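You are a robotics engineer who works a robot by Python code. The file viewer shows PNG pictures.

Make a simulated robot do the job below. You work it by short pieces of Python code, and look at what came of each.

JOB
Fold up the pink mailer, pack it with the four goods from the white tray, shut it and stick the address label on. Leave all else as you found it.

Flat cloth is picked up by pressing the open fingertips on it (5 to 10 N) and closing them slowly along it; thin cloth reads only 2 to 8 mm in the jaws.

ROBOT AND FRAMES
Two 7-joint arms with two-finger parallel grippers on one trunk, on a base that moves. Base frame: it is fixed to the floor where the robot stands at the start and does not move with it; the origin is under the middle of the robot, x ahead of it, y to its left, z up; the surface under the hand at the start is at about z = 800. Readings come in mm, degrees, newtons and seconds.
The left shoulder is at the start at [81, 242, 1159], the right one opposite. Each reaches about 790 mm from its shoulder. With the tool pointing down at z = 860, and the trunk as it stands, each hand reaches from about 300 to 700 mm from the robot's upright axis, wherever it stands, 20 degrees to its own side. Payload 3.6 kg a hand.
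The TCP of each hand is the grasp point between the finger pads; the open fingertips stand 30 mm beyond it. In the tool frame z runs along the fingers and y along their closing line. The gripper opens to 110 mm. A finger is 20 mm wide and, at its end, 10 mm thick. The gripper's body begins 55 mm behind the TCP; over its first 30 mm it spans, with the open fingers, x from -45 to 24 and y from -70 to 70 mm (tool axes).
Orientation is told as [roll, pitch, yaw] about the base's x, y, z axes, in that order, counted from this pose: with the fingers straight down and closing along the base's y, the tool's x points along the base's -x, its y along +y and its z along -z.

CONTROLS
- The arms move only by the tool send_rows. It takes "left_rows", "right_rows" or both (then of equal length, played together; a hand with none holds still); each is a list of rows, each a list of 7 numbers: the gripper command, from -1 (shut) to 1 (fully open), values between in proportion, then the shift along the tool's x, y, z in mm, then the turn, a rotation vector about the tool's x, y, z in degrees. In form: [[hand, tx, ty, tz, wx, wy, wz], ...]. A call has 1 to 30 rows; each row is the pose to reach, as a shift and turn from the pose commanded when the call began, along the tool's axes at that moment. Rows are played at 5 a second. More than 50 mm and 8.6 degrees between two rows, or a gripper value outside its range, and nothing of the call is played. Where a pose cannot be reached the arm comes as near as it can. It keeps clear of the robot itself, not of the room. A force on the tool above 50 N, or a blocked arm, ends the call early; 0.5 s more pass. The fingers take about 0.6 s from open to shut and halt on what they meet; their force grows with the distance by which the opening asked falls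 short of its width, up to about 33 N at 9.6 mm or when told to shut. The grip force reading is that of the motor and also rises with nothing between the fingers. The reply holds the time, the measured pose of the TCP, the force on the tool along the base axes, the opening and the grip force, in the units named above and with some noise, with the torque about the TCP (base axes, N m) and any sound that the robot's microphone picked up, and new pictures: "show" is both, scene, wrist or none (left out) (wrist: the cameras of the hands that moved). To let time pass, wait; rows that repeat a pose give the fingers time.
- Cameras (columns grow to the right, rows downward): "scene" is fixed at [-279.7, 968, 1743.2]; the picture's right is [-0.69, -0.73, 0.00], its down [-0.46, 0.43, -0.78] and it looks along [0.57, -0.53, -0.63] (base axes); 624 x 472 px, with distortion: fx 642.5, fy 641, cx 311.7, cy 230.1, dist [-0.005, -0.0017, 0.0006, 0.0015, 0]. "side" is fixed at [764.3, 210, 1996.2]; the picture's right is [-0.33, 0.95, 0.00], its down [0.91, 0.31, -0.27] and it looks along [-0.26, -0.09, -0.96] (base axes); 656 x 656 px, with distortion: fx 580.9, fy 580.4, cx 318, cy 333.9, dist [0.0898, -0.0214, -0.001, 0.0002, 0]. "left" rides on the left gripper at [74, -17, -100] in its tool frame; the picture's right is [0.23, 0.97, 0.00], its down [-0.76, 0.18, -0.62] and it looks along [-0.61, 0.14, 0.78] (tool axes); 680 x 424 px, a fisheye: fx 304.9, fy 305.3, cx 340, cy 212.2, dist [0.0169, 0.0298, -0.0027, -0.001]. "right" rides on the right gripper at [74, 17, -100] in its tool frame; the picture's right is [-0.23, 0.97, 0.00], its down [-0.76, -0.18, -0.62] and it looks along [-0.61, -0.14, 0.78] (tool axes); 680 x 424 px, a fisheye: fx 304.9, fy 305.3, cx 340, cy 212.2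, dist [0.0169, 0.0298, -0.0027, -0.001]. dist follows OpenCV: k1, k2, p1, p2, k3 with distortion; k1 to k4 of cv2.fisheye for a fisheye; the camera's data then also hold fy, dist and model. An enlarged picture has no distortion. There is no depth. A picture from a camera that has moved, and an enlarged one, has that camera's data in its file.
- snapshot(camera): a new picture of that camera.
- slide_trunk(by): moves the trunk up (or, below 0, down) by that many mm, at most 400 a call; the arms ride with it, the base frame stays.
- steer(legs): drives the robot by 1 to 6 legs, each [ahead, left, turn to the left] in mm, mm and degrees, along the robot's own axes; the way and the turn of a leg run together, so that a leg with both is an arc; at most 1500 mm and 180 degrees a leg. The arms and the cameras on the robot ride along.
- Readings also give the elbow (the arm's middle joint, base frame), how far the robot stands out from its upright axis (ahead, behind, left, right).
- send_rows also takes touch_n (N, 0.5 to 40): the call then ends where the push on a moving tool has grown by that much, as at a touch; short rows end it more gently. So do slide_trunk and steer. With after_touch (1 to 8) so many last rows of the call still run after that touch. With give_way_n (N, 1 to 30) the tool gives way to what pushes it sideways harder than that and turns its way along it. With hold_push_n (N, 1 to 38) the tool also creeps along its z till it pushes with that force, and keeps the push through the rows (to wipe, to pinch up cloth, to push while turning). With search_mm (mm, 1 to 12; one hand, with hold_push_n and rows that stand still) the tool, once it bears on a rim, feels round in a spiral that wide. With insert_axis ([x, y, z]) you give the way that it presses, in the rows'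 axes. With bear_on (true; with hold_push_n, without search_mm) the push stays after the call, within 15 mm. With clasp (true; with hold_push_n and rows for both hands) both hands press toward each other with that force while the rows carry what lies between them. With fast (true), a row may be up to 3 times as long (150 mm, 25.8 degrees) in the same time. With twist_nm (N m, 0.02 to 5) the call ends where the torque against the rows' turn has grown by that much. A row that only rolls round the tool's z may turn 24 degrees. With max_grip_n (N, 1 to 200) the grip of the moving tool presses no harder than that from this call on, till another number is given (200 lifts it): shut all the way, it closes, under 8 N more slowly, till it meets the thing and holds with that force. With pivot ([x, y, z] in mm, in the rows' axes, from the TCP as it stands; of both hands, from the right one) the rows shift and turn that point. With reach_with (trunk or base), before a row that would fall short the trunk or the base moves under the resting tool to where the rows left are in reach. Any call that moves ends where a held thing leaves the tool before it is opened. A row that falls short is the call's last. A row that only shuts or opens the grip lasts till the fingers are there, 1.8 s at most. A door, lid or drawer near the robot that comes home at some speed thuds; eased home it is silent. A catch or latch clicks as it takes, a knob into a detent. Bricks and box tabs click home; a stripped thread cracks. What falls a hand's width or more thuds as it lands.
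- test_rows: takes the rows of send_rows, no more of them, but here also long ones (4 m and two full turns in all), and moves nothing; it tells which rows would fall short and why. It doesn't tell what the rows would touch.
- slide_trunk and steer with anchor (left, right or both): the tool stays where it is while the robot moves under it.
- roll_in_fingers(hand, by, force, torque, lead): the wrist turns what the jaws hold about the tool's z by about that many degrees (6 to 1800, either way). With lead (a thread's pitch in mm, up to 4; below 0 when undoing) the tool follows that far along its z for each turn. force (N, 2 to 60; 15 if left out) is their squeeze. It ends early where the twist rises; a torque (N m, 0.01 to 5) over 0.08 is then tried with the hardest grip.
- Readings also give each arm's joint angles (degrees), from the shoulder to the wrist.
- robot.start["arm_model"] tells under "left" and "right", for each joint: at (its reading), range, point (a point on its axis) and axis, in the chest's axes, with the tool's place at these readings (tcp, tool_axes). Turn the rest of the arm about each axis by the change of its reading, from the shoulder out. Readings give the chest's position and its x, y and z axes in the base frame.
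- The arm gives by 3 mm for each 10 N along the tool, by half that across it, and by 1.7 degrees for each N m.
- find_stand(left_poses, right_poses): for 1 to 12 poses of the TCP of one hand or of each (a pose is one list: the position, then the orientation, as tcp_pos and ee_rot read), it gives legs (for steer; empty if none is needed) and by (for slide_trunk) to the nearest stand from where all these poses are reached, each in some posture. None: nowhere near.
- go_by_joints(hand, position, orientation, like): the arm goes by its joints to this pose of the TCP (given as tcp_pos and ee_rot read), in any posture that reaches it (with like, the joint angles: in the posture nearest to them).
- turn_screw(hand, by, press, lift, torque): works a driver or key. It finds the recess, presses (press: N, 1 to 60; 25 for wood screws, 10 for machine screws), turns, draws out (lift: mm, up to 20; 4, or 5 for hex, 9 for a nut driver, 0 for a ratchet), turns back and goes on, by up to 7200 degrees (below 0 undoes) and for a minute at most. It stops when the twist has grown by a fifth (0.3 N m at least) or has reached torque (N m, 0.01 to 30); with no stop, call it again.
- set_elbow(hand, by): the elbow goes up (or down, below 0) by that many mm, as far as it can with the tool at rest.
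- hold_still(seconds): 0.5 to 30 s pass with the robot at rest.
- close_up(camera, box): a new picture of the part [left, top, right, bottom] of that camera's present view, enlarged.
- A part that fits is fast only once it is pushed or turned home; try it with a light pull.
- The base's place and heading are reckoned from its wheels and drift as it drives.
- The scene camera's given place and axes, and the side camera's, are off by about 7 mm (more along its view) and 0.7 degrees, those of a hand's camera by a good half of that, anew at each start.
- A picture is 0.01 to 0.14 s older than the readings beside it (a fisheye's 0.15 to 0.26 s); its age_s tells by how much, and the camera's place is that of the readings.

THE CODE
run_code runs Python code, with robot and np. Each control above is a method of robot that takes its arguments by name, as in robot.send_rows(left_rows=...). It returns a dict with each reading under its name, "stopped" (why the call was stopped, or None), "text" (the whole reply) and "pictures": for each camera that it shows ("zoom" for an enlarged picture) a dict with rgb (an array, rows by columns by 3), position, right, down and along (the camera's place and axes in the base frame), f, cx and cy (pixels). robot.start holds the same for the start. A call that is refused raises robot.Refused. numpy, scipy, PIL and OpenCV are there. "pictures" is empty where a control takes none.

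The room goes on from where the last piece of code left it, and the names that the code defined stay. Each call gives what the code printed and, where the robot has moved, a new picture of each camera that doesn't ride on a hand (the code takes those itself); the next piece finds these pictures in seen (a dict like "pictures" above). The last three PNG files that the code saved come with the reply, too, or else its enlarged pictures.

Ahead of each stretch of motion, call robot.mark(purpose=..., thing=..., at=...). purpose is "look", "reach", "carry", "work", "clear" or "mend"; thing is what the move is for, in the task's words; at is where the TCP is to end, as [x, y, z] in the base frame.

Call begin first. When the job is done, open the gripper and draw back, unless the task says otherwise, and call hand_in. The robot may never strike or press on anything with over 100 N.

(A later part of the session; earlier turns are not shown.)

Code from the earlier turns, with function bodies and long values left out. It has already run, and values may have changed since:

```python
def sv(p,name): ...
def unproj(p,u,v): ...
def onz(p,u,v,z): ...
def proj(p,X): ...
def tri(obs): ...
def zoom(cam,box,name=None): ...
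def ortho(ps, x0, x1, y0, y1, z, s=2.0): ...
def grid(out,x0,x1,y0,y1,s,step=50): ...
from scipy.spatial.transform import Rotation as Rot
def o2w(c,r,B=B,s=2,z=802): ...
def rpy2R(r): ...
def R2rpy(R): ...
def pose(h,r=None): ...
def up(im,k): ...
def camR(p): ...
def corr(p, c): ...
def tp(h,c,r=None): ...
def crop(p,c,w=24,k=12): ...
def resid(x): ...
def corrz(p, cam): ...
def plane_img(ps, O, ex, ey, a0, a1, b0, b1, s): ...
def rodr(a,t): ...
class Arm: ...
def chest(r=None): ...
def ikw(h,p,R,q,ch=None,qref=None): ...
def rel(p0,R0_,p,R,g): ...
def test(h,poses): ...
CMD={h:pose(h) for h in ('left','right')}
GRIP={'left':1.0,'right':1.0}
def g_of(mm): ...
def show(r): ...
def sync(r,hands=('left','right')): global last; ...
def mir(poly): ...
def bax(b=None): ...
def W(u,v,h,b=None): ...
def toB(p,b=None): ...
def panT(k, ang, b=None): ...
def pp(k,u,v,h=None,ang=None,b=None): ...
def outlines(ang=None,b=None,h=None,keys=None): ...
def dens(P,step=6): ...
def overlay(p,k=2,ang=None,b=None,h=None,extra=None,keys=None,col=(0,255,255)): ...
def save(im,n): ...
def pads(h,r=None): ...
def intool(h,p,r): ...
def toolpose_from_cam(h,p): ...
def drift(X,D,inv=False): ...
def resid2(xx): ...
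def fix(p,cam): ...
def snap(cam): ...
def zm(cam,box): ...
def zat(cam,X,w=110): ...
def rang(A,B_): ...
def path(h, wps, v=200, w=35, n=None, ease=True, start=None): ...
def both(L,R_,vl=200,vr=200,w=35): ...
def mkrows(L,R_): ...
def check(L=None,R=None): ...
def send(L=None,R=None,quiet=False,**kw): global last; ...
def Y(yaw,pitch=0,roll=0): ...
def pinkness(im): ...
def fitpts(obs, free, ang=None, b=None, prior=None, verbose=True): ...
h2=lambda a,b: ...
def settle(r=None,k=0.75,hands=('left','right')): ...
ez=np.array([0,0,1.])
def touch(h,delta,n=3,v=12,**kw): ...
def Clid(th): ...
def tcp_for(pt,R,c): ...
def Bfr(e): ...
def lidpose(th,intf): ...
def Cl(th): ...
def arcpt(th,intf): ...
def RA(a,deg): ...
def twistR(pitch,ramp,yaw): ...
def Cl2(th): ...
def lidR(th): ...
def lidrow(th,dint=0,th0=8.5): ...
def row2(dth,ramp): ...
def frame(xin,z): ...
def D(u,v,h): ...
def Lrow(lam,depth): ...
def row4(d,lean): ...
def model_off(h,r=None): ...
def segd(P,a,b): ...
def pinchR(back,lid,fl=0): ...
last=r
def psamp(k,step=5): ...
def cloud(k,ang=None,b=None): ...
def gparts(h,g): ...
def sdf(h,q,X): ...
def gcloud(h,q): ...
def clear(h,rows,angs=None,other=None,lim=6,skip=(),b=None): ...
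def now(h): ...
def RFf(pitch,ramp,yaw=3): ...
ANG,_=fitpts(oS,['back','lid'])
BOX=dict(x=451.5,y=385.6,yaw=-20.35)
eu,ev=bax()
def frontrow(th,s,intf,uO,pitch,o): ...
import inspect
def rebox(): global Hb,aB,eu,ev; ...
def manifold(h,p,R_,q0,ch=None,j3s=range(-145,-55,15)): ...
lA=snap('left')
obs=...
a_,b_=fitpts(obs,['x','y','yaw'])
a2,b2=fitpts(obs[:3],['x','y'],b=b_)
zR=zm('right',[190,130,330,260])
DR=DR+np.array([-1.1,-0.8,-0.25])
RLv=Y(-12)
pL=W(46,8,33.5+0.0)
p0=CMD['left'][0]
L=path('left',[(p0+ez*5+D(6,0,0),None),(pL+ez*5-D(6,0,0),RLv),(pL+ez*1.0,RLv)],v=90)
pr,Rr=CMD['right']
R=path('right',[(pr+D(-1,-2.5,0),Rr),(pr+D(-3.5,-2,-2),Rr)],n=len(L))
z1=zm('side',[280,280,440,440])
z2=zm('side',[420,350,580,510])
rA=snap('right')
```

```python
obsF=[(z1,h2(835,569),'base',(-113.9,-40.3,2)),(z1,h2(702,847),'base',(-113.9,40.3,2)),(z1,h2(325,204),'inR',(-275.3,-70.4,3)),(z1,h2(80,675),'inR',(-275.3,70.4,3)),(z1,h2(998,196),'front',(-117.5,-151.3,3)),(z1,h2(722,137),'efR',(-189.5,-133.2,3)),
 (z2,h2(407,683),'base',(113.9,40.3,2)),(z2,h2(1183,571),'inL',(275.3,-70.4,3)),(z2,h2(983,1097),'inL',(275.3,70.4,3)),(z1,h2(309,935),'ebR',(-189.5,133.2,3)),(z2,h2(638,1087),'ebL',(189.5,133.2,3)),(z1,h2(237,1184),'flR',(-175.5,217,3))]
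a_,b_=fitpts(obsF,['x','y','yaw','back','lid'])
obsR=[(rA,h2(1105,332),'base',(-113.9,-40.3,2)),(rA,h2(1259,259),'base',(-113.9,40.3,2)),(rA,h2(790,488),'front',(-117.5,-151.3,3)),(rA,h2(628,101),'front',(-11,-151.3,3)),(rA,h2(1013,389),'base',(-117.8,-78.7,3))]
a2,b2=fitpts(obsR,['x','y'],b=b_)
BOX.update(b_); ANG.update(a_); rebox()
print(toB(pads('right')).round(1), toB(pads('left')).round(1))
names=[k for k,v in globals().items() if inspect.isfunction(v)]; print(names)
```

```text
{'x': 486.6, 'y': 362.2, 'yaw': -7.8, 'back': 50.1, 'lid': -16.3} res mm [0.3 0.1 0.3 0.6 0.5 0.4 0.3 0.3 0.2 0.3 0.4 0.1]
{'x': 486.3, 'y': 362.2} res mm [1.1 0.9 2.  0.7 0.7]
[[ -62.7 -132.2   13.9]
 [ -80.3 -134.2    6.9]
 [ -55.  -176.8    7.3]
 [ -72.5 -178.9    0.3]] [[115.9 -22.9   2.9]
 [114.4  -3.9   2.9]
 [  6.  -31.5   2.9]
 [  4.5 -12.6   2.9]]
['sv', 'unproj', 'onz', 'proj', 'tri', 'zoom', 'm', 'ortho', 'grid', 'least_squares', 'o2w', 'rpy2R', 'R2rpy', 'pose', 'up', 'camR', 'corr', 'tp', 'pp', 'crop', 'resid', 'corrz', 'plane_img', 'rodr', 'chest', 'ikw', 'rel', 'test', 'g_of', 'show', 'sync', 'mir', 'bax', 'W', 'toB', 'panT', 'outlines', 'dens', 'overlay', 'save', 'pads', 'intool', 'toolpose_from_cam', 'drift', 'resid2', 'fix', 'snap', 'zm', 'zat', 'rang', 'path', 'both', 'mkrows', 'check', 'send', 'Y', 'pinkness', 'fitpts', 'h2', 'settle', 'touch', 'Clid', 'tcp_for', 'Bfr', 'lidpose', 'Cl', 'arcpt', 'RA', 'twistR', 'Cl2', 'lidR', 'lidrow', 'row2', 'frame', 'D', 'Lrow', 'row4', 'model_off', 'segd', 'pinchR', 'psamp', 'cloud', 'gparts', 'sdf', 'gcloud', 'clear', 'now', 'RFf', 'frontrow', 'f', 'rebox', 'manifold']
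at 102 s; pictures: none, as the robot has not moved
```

```python
def send(L=None,R=None,quiet=False,**kw):
    global last
    n=max(len(v) for v in (L,R) if v)
    if L: L=list(L)+[L[-1]]*(n-len(L))
    if R: R=list(R)+[R[-1]]*(n-len(R))
    for i in range(0,n,30):
        l=L[i:i+30] if L else None; rr=R[i:i+30] if R else None
        r=robot.send_rows(**mkrows(l,rr),**kw); last=r
        for h,v in (('left',l),('right',rr)):
            if v:
                GRIP[h]=v[-1][2]
                CMD[h]=(np.array(v[-1][0]),v[-1][1])
                if r['stopped'] or 'hold_push_n' in kw or 'give_way_n' in kw:
                    pm,Rm=pose(h,r)
                    if kw.get('bear_on') and not r['stopped']: pm=pm+Rm[:,2]*0.3*max(0,-np.array(r[h+'_ft_force'])@Rm[:,2])
                    CMD[h]=(pm,v[-1][1] if rang(v[-1][1],Rm)<0.8 else Rm)
                if r['stopped'] and r[h+'_grasp_force']<3 and len({round(q[2],3) for q in v})>1: GRIP[h]=g_of(r[h+'_opening'])
        if r['stopped']: break
    if not quiet: show(r)
    return r
CMD['left']=(CMD['left'][0]-ez*5.5,CMD['left'][1])
print(GRIP, CMD['left'][0], CMD['right'][0])
def cor(sx,sy,o): return np.array([sx*9.5,sy*o/2,30.])
def edgeF(th,uI,intf,pitch,ramp,yaw,o=50,dh=0):
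    # leading (left) pad corner on the front wall's free edge
    t=np.radians(th); rad=-ev*np.cos(t)+ez*np.sin(t); nrm=ev*np.sin(t)+ez*np.cos(t)
    P=W(uI,-76.3,1.5)+rad*(75-intf)+nrm*(-0.8)+ez*dh; R_=RFf(pitch,ramp,yaw)
    return (tcp_for(P,R_,cor(1,-1,o)),R_,g_of(o))
qL=(W(25,28,33.5),Y(-8),1.0); qR=edgeF(0,-85,-7,0,4,-4,dh=4)
def gap(qL,qR):
    d=sdf('right',qR,gcloud('left',qL)); n=min(d,key=d.get); return n,round(d[n])
print(gap(qL,edgeF(0,-85,5,0,4,-4)),gap(qL,edgeF(10,-85,5,30,9,2)))
print(check([qL],[qR]))
for q,e,w,cst in manifold('left',qL[0],qL[1],last['left_joint angles'],j3s=(-125,-110,-95)): print('   ',q.round(0),e.round(0),w.round(0),round(cst,5))
print(last['left_joint angles'])
```

```text
{'left': 1.0, 'right': -0.1636363636363637} [477.1 424.3 827.4] [312.92581862 304.89243239 832.1       ]
('cam', 15) ('cam', 65)
every row is in reach
    [  92.   -3. -125.   44.  -88.   74. -166.] [ 307.  539. 1146.] [ 518.  383. 1024.] 0.0
    [  87.   -0. -110.   44. -106.   81. -167.] [ 304.  550. 1125.] [ 518.  383. 1024.] 0.0
    [  82.    1.  -95.   44. -124.   89. -170.] [ 299.  555. 1103.] [ 518.  383. 1024.] 0.0
[90.7, 17.1, -110.0, 77.3, -115.7, 78.4, -152.4]
at 102 s; pictures: scene, side
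```

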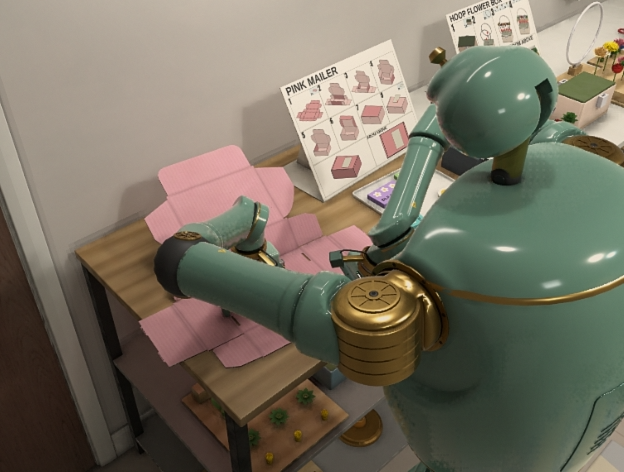

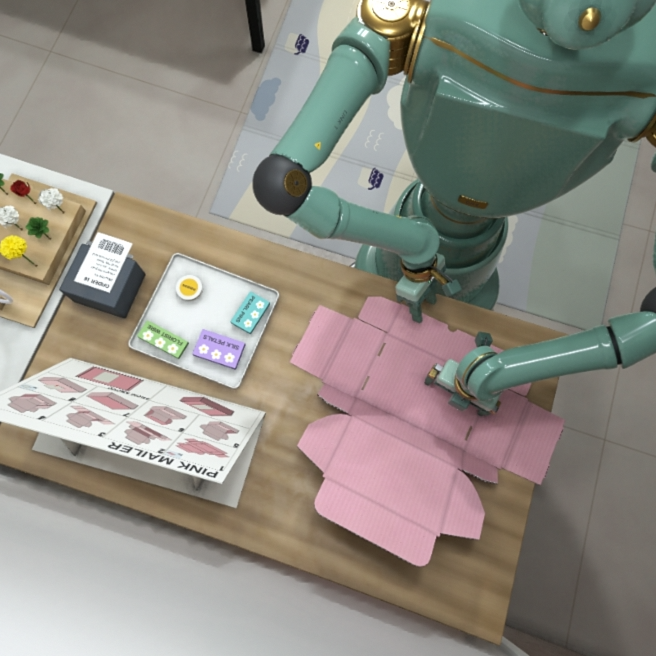

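```python
def chest_at(dx=0,dy=0,dz=0):
    c,Rc=chest(); return c+np.array([dx-0.28*dz,dy,dz*0.965]),RA(np.array([0,1.,0]),-0.05*dz)@Rc
OFFK=np.array([17,0,-5.])
def jq(h,q,ch=None,j3=None):
    q0=last[h+'_joint angles']; o=manifold(h,q[0]-OFFK,q[1],q0,ch,j3s=(j3 or q0[2],))[0]; return o[0].round(0),round(o[3],4)
qL=(W(45,16,33.5),Y(-8),1.0)
print(jq('left',now('left')[0]),last['left_joint angles']); print(jq('right',now('right')[0]),last['right_joint angles'])
for dx,dz in [(0,0),(0,-50),(30,0),(40,-30)]:
    ch=chest_at(dx,0,dz); print(dx,dz,'L',jq('left',qL,ch))
    for a in [(0,-108,5,0,4,-4),(8,-108,5,25,14,2),(25,-105,5,28,14,2)]: print('      R',jq('right',edgeF(*a),ch))
print(gap(qL,edgeF(0,-108,5,0,4,-4)),gap(qL,edgeF(10,-108,5,30,9,2)))
```

```text
(array([  90.,   16., -110.,   75., -114.,   79., -155.]), np.float64(0.0)) [90.7, 17.1, -110.0, 77.3, -115.7, 78.4, -152.4]
(array([ 100.,   18., -130.,  121., -153.,   54.,   38.]), np.float64(0.0)) [99.3, 18.0, -130.0, 122.4, -155.8, 56.1, 39.4]
0 0 L (array([  89.,    9., -110.,   61., -110.,   80., -158.]), np.float64(0.0))
      R (array([ 104.,   15., -130.,  109., -119.,   62.,    3.]), np.float64(0.0))
      R (array([  98.,   34., -130.,  122., -154.,   44.,   17.]), np.float64(0.0))
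      R (array([ 101.,   36., -130.,  123., -151.,   40.,   17.]), np.float64(0.0))
0 -50 L (array([  98.,   12., -110.,   71., -109.,   83., -154.]), np.float64(0.0))
      R (array([ 115.,   15., -130.,  116., -114.,   62.,    5.]), np.float64(0.0))
      R (array([ 109.,   36., -130.,  130., -150.,   47.,   17.]), np.float64(0.0))
      R (array([ 112.,   38., -130.,  131., -146.,   43.,   16.]), np.float64(0.0))
30 0 L (array([  90.,   13., -110.,   72., -113.,   79., -150.]), np.float64(0.0))
      R (array([ 104.,   15., -130.,  115., -125.,   64.,   10.]), np.float64(0.0))
      R (array([  97.,   35., -130.,  128., -161.,   50.,   20.]), np.float64(0.0))
      R (array([  99.,   37., -130.,  129., -159.,   45.,   20.]), np.float64(0.0))
40 -30 L (array([  95.,   16., -110.,   81., -114.,   81., -146.]), np.float64(0.0))
      R (array([ 110.,   15., -130.,  121., -123.,   64.,   14.]), np.float64(0.0))
      R (array([ 102.,   36., -130.,  135., -161.,   54.,   21.]), np.float64(0.0))
      R (array([ 105.,   38., -130.,  136., -159.,   49.,   21.]), np.float64(0.0))
('cam', 30) ('cam', 100)
at 102 s; pictures: none, as the robot has not moved
```

```python
qR=edgeF(0,-108,-7,0,4,-4,dh=4.5)
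pl,Rl=pose('left'); pr,Rr=pose('right')
Lw=[(pl+ez*4,None,1.0),(pl+ez*7+D(-3,6,0),None,1.0),(qL[0]+ez*4.5,qL[1],1.0)]
Rw=[(pr+ez*4,None),(qR[0]+ez*4+D(4,-4,0),qR[1],qR[2]),qR]
L,R=both(Lw,Rw,70,90,30)
clear('right',R,lim=2); clear('left',L,other=R,lim=-10); print(len(L),check(L,R))
robot.mark(purpose='reach',thing="edge of the pink mailer's front wall",at=qR[0].round(0).tolist())
r=send(L,R); settle()
print(toB(pads('right')).round(1), toB(pads('left')).round(1))
```

```text
0 z=802
6 every row is in reach
t=104.1 stopped=None
 left: [507.9, 405.3, 837.4] rot [0.2, 0.0, -7.9] F [-0.7, 0.9, -0.5] T [-0.02, 0.0, -0.02] open 110.2 gf 0.1 dcmd [-0.6, 0.7, -0.6]
 right: [337.1, 262.9, 838.5] rot [3.9, 0.1, -101.9] F [-0.3, 0.2, 0.0] T [0.0, 0.02, -0.03] open 49.6 gf 0.1 dcmd [1.6, 0.2, 1.6]
  | left joints allow a turn about the tool's z of: [10.0, -350.0]
  | right joints allow a turn about the tool's z of: [200.0, -180.0]
  | stops so far: 1, the hardest at 68 N
[[-111.1 -107.2   10.3]
 [-130.  -108.6   10.2]
 [-107.5 -156.6    6.9]
 [-126.5 -157.9    6.9]] [[100.8   5.9   7.6]
 [100.8  24.9   7.6]
 [ -9.4   5.7   7.2]
 [ -9.4  24.7   7.2]]
at 104 s; pictures: scene, side
```

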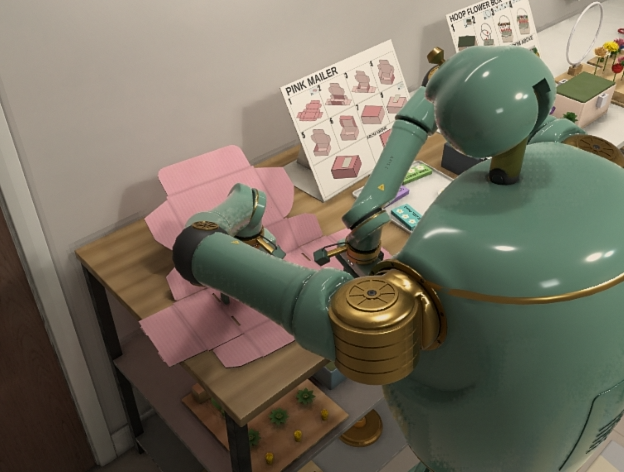

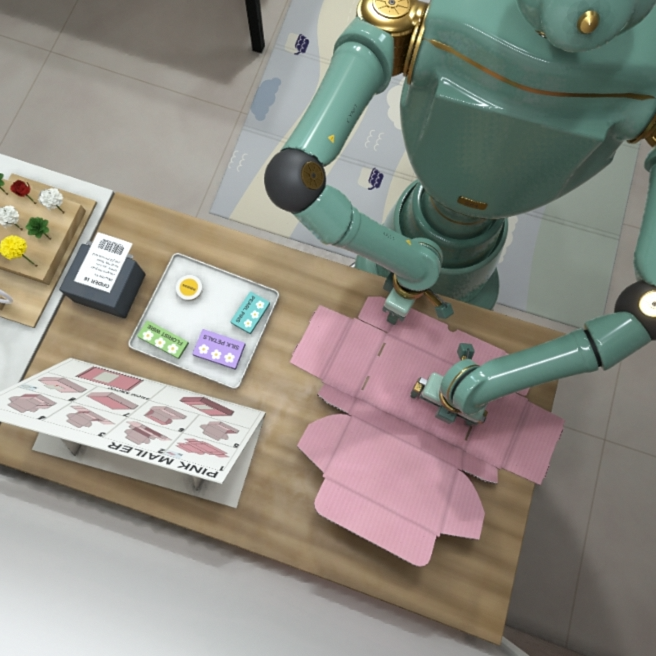

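```python
robot.mark(purpose='work',thing='hold the floor panel of the pink mailer down',at=qL[0].round(0).tolist())
r=send(L=[(CMD['left'][0],CMD['left'][1],1.0)]*6,hold_push_n=26,bear_on=True); settle(hands=('right',))
print(toB(pads('right')).round(1))
robot.mark(purpose='reach',thing="edge of the pink mailer's front wall",at=(qR[0]-ez*5).round(0).tolist())
pc=toB(pads('right'))[2]
r=touch('right',D(0,-156.5-pc[1],-(pc[2]+2.5)),n=2,v=10)
print(toB(pads('right')).round(1), toB(pads('left')).round(1))
rA=snap('right'); save(overlay(rA,2,extra=pads('right')),'a.png')
c=proj(rA,pads('right')[2])[0]; zR=zm('right',[c[0]-50,c[1]-45,c[0]+60,c[1]+60]); save(overlay(zR,2,extra=pads('right')),'b.png')
```

```text
t=105.7 stopped=None
 left: [510.9, 406.1, 832.7] rot [0.0, -0.1, -7.4] F [-6.6, -2.4, 24.7] T [-0.14, 0.21, -0.16] open 109.1 gf 0.0 dcmd [-0.0, 0.0, 7.4]
 right: [333.3, 262.7, 838.9] rot [4.0, 0.3, -102.0] F [-0.2, -0.7, -0.1] T [0.01, 0.0, -0.01] open 49.6 gf 0.1 dcmd [-3.4, -0.2, 0.8]
  | left_mean force: [-6.65, -1.36, 19.67]
  | right_mean force: [0.12, -0.25, 0.13]
  | left joints allow a turn about the tool's z of: [10.0, -350.0]
  | stops so far: 1, the hardest at 68 N
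[[-111.7 -110.9   10.8]
 [-130.7 -112.3   10.7]
 [-108.1 -160.2    7.3]
 [-127.1 -161.6    7.2]]
t=107.3 stopped=stopped in row 6 (right hand): the force on the tool changed by as much as was asked; the commanded pose now lies on the row's line, as far along as the tool got
 left: [511.1, 407.4, 832.5] rot [0.0, -0.1, -7.3] F [-9.7, -2.3, 24.2] T [-0.13, 0.28, -0.16] open 109.5 gf 0.1 dcmd [0.2, 1.3, 7.2]
 right: [336.6, 263.6, 833.1] rot [4.0, 0.3, -102.0] F [0.1, 0.0, 0.0] T [0.03, -0.02, -0.01] open 49.6 gf 0.0 dcmd [0.3, 1.2, 0.1]
  | right joints allow a turn about the tool's z of: [200.0, -180.0]
  | stops so far: 1, the hardest at 68 N
  | stopped in row 6 (right hand): the force on the tool changed by as much as was asked; the commanded pose now lies on the row's line, as far along as the tool got
[[-110.4 -107.7    5. ]
 [-129.4 -109.1    4.9]
 [-106.8 -157.1    1.5]
 [-125.7 -158.5    1.4]] [[102.8   8.3   2.5]
 [102.9  27.3   2.5]
 [ -6.7   9.2   2.5]
 [ -6.6  28.2   2.5]]
at 107 s; pictures: scene, side, a.png, b.png
```

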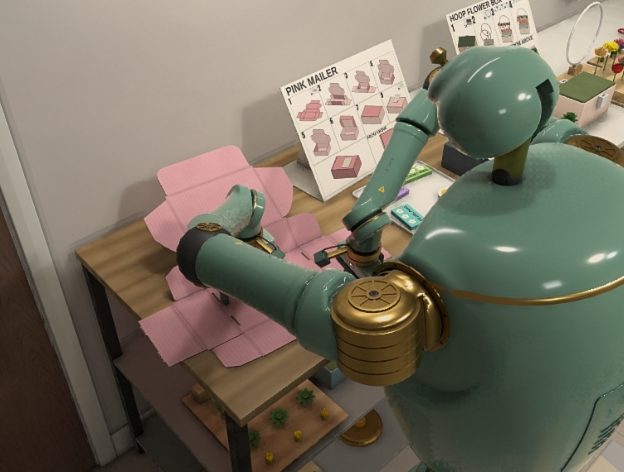

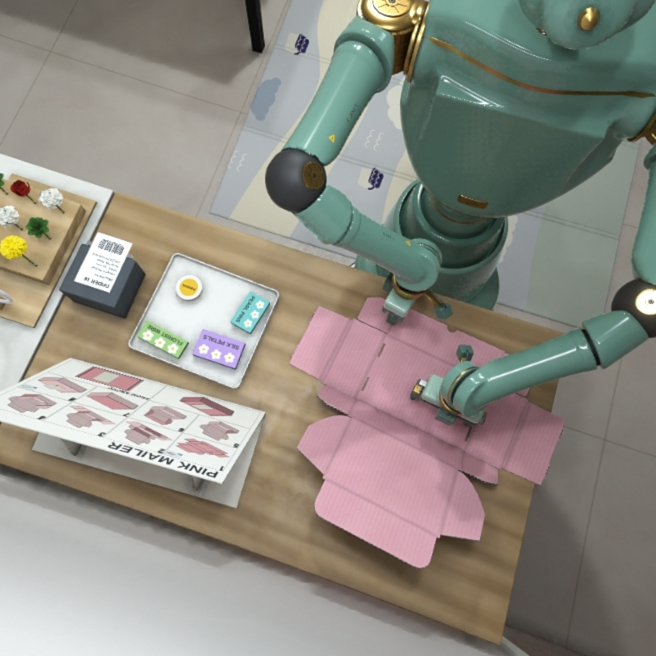

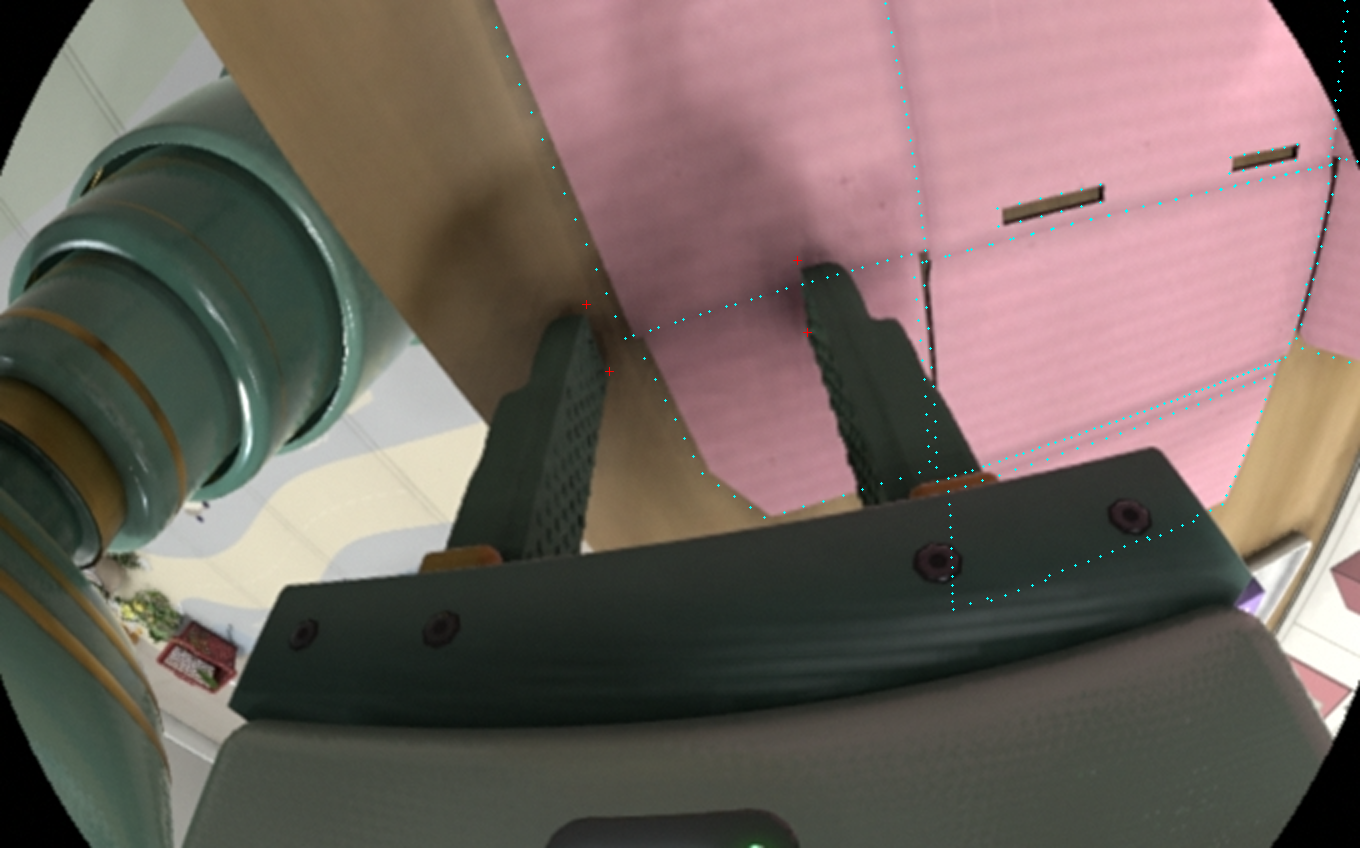

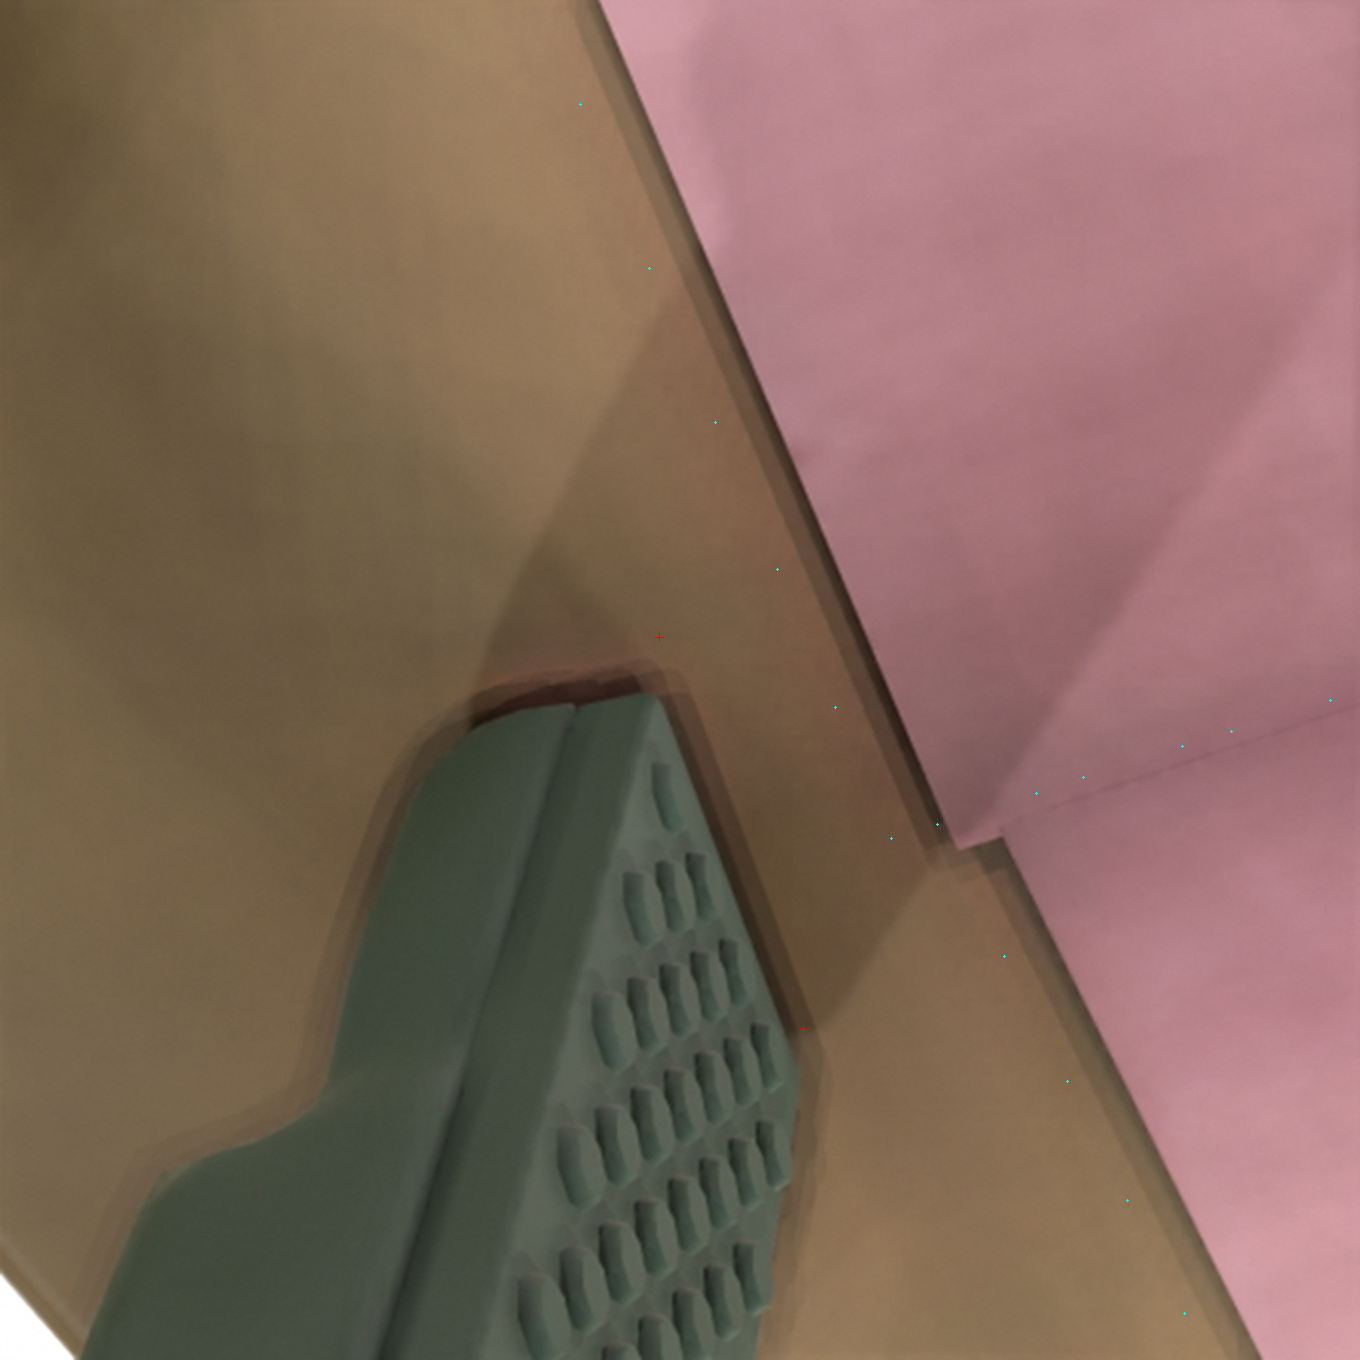

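```python
robot.mark(purpose='work',thing='hold the floor panel of the pink mailer down',at=qL[0].round(0).tolist())
p0,R0=CMD['left']
r=send(L=[(p0-ev*3,R0,1.0),(p0-ev*6,R0,1.0),(p0-ev*6,R0,1.0)],hold_push_n=26,bear_on=True); settle(hands=('right',))
print(toB(pads('right')).round(1), toB(pads('left')).round(1))
```

```text
t=108.1 stopped=None
 left: [510.7, 407.5, 832.5] rot [0.1, -0.8, -7.2] F [6.2, -3.5, 24.0] T [-0.1, -0.04, 0.11] open 109.5 gf 0.1 dcmd [-0.1, -0.0, 7.2]
 right: [337.2, 263.0, 831.3] rot [3.9, 0.2, -101.9] F [0.1, -0.4, 0.1] T [0.03, 0.0, 0.01] open 49.6 gf 0.0 dcmd [0.9, 0.6, -1.7]
  | left joints allow a turn about the tool's z of: [10.0, -350.0]
  | stops so far: 1, the hardest at 68 N
[[-114.5 -106.2    3.2]
 [-133.1 -110.2    3. ]
 [-104.2 -154.6   -0.2]
 [-122.7 -158.6   -0.5]] [[103.8  15.8   2.7]
 [101.3  34.6   2.9]
 [ -4.8   1.8   2.1]
 [ -7.3  20.6   2.3]]
at 108 s; pictures: scene, side
```

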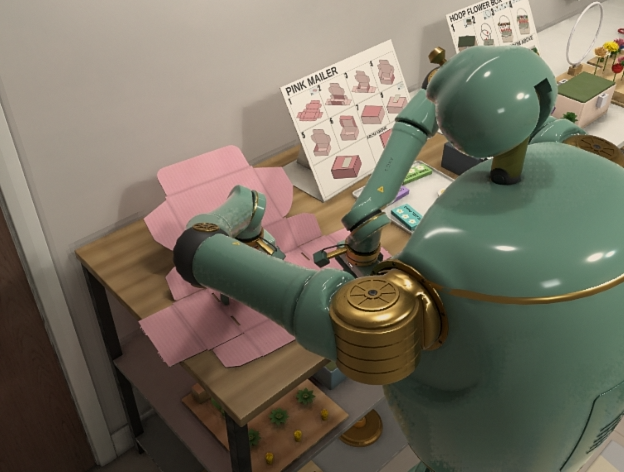

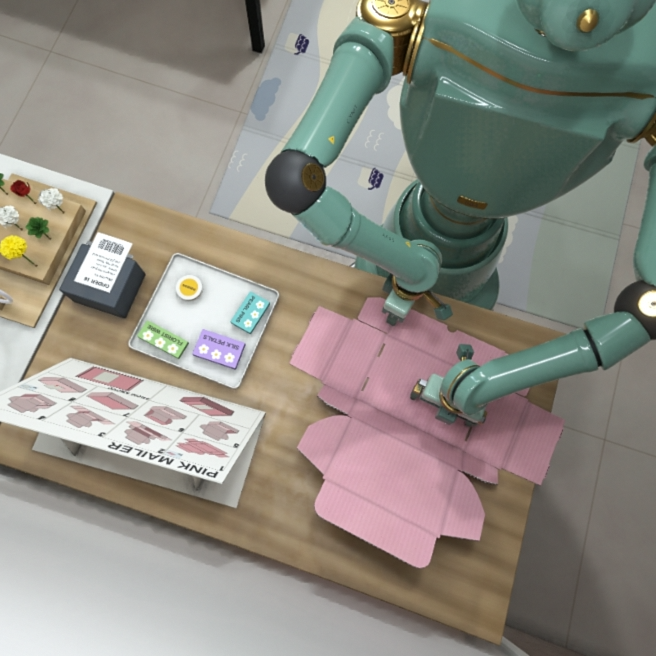

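```python
RLc=R0.copy()
R0=np.diag([-1.,1,-1])
print(R2rpy(RLc), R2rpy(pose('left')[1]), R2rpy(CMD['right'][1]), R2rpy(qR[1]))
CMD['left']=(pose('left')[0]-ez*7.2,RLc); CMD['right']=(CMD['right'][0],pose('right')[1])
print(toB(pads('right')).round(1), toB(pads('left')).round(1), CMD['right'][0])
gl=set()
for k,v in list(globals().items()):
    if inspect.isfunction(v) and v.__module__ in ('__main__',None,'builtins') or (inspect.isfunction(v) and v.__globals__ is globals()):
        def walk(co):
            for n in co.co_names:
                if n in globals() and not inspect.isfunction(globals()[n]) and not inspect.ismodule(globals()[n]): gl.add((n,k))
            for c in co.co_consts:
                if inspect.iscode(c): walk(c)
        walk(v.__code__)
d={}
for n,k in gl: d.setdefault(n,[]).append(k)
print(d)
```

```text
[ 1.00000000e-01  4.36332451e-05 -7.95000000e+00] [ 0.1 -0.8 -7.2] [   3.96476321    0.4567517  -105.87846884] [   4.            0.         -101.80018151]
[[-110.9 -107.1    3.1]
 [-129.9 -108.5    3. ]
 [-107.4 -156.5   -0.3]
 [-126.3 -157.8   -0.4]] [[102.8   8.1   2.5]
 [103.   27.1   2.7]
 [ -6.7   9.3   2.3]
 [ -6.5  28.3   2.5]] [336.96796123 262.86228669 831.73401749]
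{'Hb': ['row4', 'rebox', 'row2'], 'R4': ['row4'], 'aB': ['row2', 'row4', 'rebox', 'f', 'RFf'], 'CAL': ['fix', 'corrz'], 'nE': ['arcpt', 'lidrow', 'twistR', 'lidpose'], 'Lp_': ['Lrow'], 'ZT': ['cloud', 'clear', 'toB', 'W'], 'offF': ['frontrow'], 'eC': ['row2'], 'PAN': ['clear', 'psamp', 'outlines', 'panT'], 'robot': ['zoom', 'check', 'test', 'send', 'snap'], 'last': ['jq', 'pads', 'settle', 'send', 'pose', 'now', 'chest', 'sync', 'model_off'], 'GRIP': ['send', 'path'], 'CMD': ['show', 'mkrows', 'settle', 'send', 'path', 'sync', 'touch'], 'RP': ['lidpose', 'twistR'], 'TH': ['fitpts', 'cloud', 'pp', 'outlines', 'panT', 'pinchR'], 'cpt': ['lidpose'], 'Slerp': ['settle', 'path'], 'ARM': ['ikw', 'model_off', 'manifold'], 'ez': ['f', 'edgeF', 'lidR', 'Lrow', 'RFf', 'twistR', 'Bfr', 'rebox', 'row2', 'D', 'frontrow'], 'ANG': ['pp', 'outlines', 'fitpts', 'cloud', 'clear'], 'cout': ['row2', 'lidrow'], 'P2': ['row2'], 'NOM': ['toolpose_from_cam'], 'Rot': ['manifold', 'rpy2R', 'corr', 'rel', 'R2rpy', 'rang', 'settle', 'path'], 'cp': ['pinchR'], 'ev': ['rebox', 'edgeF', 'lidpose', 'D', 'frontrow'], 'BOX': ['fitpts', 'W', 'cloud', 'bax', 'toB'], 'R0': ['R2rpy', 'rpy2R'], 'P0': ['arcpt', 'lidpose'], 'piv': ['Lrow'], 'r_': ['path', 'resid', 'resid2', 'fitpts', 'manifold'], 'uE': ['Cl2'], 'eu': ['rebox', 'D', 'lidpose'], 'OFFK': ['jq'], '_G': ['gcloud'], 'ctip': ['row4'], 'names': ['resid', 'resid2'], 'R2': ['row2'], 'R1': ['lidR'], 'RL': ['Lrow'], '_samp': ['psamp'], 'DR': ['fix'], 'vE': ['Cl2'], 'b': ['resid2'], 'SLOTS': ['outlines'], 'OBN': ['resid2'], 'cams': ['resid', 'resid2'], 'PchipInterpolator': ['path'], 'sp': ['pinchR'], 'T4': ['row4'], 'P1': ['lidrow'], 's': ['m'], 'OB': ['resid'], 'GN': ['resid2'], 'NOMR': ['toolpose_from_cam'], 'e0': ['lidR', 'twistR'], 'x': ['fitpts', 'manifold'],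 'S0': ['zat']}
at 108 s; pictures: none, as the robot has not moved
```

```python
def rpy2R(r,_R=np.diag([-1.,1,-1])): return Rot.from_euler('xyz',r,degrees=True).as_matrix()@_R
def R2rpy(R,_R=np.diag([-1.,1,-1])): return Rot.from_matrix(R@_R).as_euler('xyz',degrees=True)
robot.mark(purpose='reach',thing="edge of the pink mailer's front wall",at=edgeF(0,-108,0,0,4,-4)[0].round(0).tolist())
r=touch('right',D(0,10,0),n=2.5,v=10); print(toB(pads('right')).round(1))
r=touch('right',D(0,0,-3),n=2.5,v=6); print(toB(pads('right')).round(1))
rA=snap('right'); c=proj(rA,pads('right')[2])[0]; zR=zm('right',[c[0]-30,c[1]-25,c[0]+40,c[1]+45]); save(overlay(zR,2,extra=pads('right')),'b.png')
```

```text
t=109.1 stopped=stopped in row 2 (right hand): the force on the tool changed by as much as was asked; the commanded pose now lies on the row's line, as far along as the tool got
 left: [510.7, 407.5, 832.5] rot [0.1, -0.8, -7.2] F [6.0, -4.3, 24.8] T [-0.11, 0.0, 0.15] open 109.5 gf 0.0 dcmd [0.0, 0.0, 7.2]
 right: [337.7, 262.7, 831.6] rot [4.0, 0.3, -101.9] F [-0.1, 0.3, -0.3] T [-0.01, 0.0, 0.03] open 49.6 gf 0.0 dcmd [-0.0, -0.1, -0.1]
  | right joints allow a turn about the tool's z of: [200.0, -180.0]
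  | stops so far: 1, the hardest at 68 N
  | stopped in row 2 (right hand): the force on the tool changed by as much as was asked; the commanded pose now lies on the row's line, as far along as the tool got
[[-1.111e+02 -1.065e+02  3.500e+00]
 [-1.301e+02 -1.079e+02  3.400e+00]
 [-1.075e+02 -1.559e+02 -0.000e+00]
 [-1.265e+02 -1.572e+02 -1.000e-01]]
t=110.0 stopped=stopped in row 2 (right hand): the force on the tool changed by as much as was asked; the commanded pose now lies on the row's line, as far along as the tool got
 left: [510.7, 407.5, 832.5] rot [0.1, -0.8, -7.2] F [6.4, -4.3, 24.8] T [-0.09, 0.01, 0.16] open 109.5 gf 0.0 dcmd [0.0, 0.0, 7.2]
 right: [338.1, 262.8, 833.0] rot [4.0, 0.3, -101.9] F [0.1, -0.6, -0.2] T [0.02, -0.01, -0.01] open 49.6 gf 0.1 dcmd [0.4, 0.0, 0.0]
  | right joints allow a turn about the tool's z of: [200.0, -180.0]
  | stops so far: 1, the hardest at 68 N
  | stopped in row 2 (right hand): the force on the tool changed by as much as was asked; the commanded pose now lies on the row's line, as far along as the tool got
[[-111.  -106.1    4.9]
 [-129.9 -107.5    4.8]
 [-107.4 -155.5    1.4]
 [-126.3 -156.8    1.3]]
at 110 s; pictures: scene, side, b.png
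```

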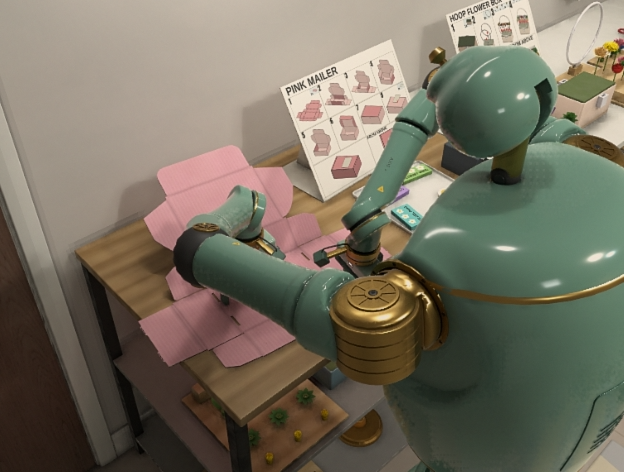

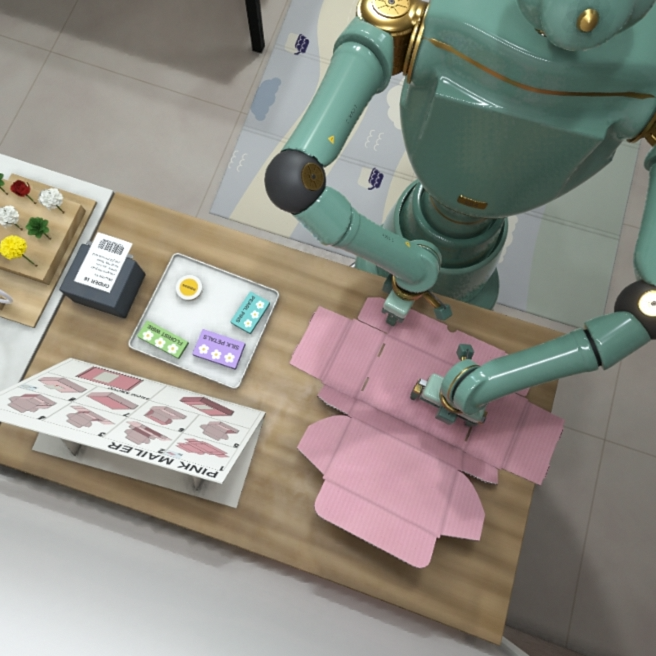

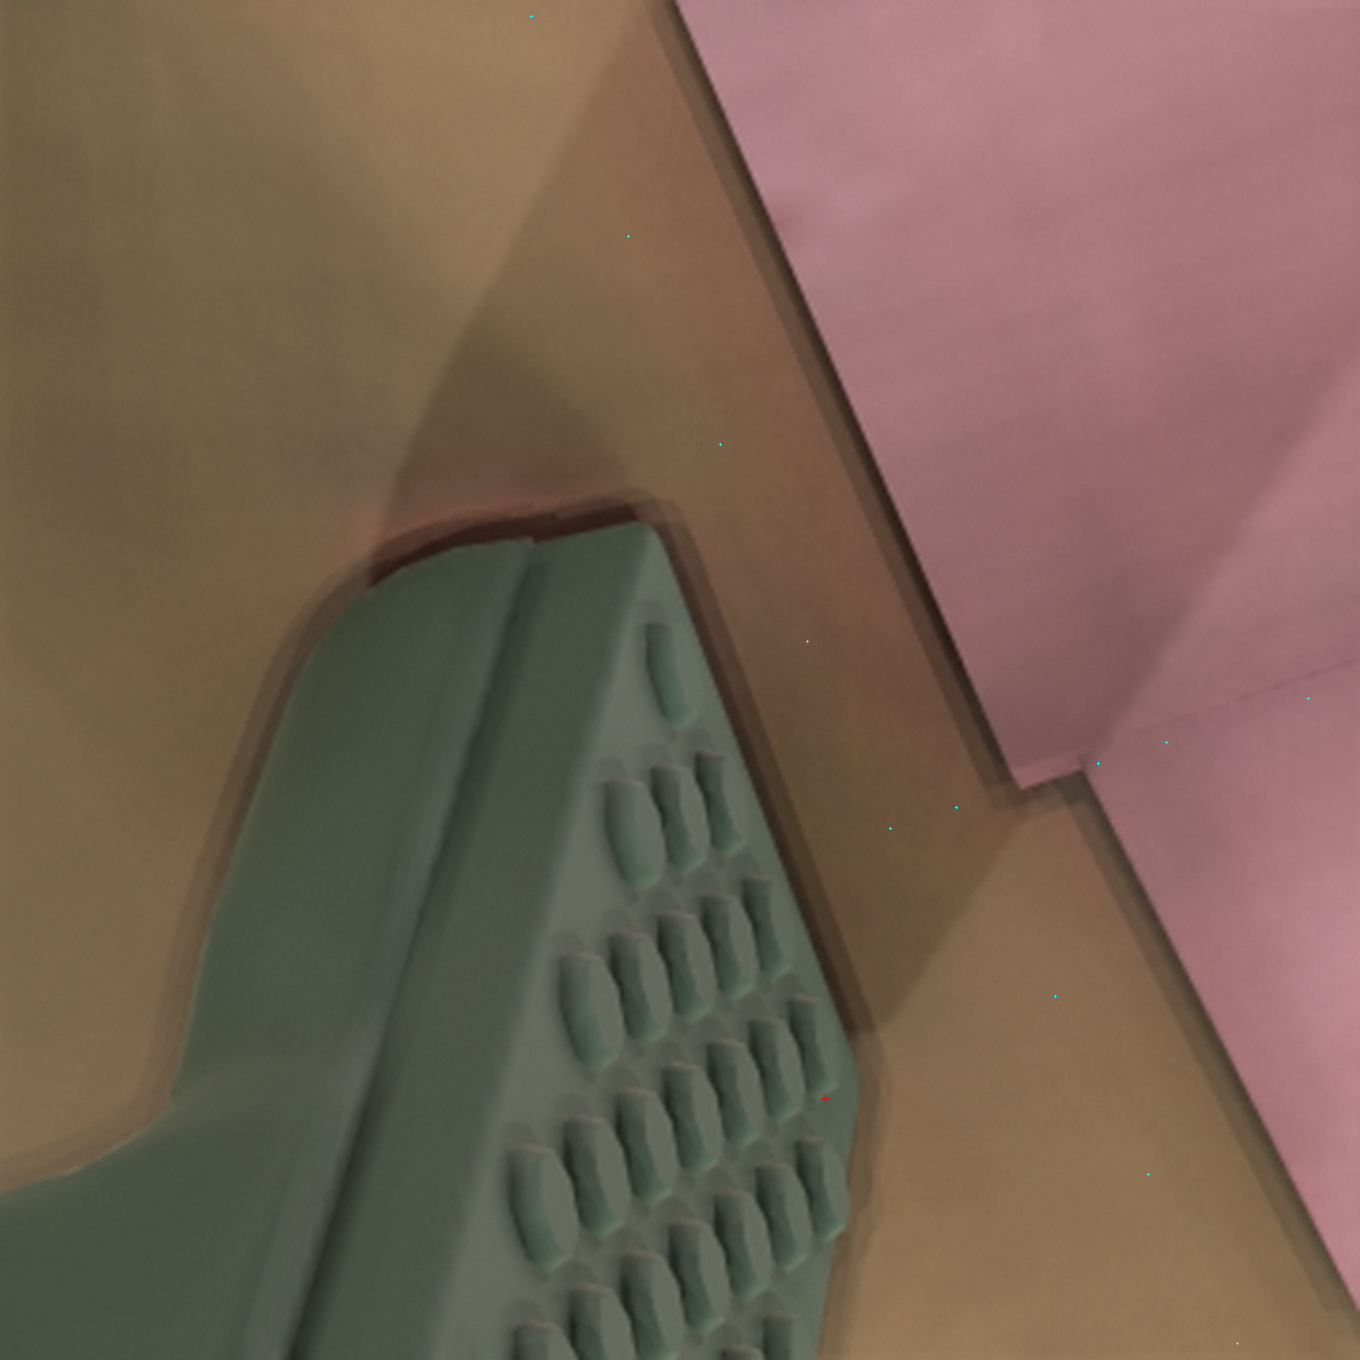

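```python
pc=toB(CMD['right'][0]+CMD['right'][1]@cor(1,-1,50)); print(pc)
def toC(u,v,h,Rr=None,o=50):
    Rr=CMD['right'][1] if Rr is None else Rr
    return (tcp_for(W(u,v,h),Rr,cor(1,-1,o)),Rr,g_of(o))
Rr=RFf(0,4,-4)
rows=[toC(-107.4,-152.5,1.0,Rr),toC(-107.4,-150.0,0.2,Rr),toC(-107.4,-147.5,0.0,Rr),toC(-107.4,-146.0,0.0,Rr),toC(-107.4,-146.0,0.0,Rr)]
robot.mark(purpose='work',thing="lift the pink mailer's front wall by its edge",at=rows[-1][0].round(0).tolist())
r=send(R=rows); print(toB(pads('right')).round(1)); F=np.array(r['right_ft_force']); print('F uvh',np.round([F@eu,F@ev,F[2]],1))
rA=snap('right'); zR=zm('right',[c[0]-30,c[1]-25,c[0]+40,c[1]+45]); save(overlay(zR,2,extra=pads('right')),'b.png')
```

```text
[-107.5240511  -156.12471182    1.40244326]
t=111.0 stopped=None
 left: [509.3, 405.8, 833.2] rot [0.0, -1.0, -7.4] F [9.1, -2.0, 26.4] T [-0.08, -0.06, 0.12] open 109.5 gf 0.1 dcmd [-1.4, -1.7, 7.9]
 right: [344.1, 261.3, 832.5] rot [3.7, -0.1, -101.8] F [-5.8, -1.1, 1.3] T [0.03, 0.27, 0.08] open 50.5 gf 3.2 dcmd [-3.6, -0.4, 0.8]
  | right joints allow a turn about the tool's z of: [210.0, -180.0]
  | stops so far: 1, the hardest at 68 N
[[-111.8  -99.7    4.2]
 [-130.7 -101.     4.2]
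 [-108.3 -150.     0.9]
 [-127.2 -151.3    0.9]]
F uvh [-1.9 -5.6  1.3]
at 111 s; pictures: scene, side, b.png
```

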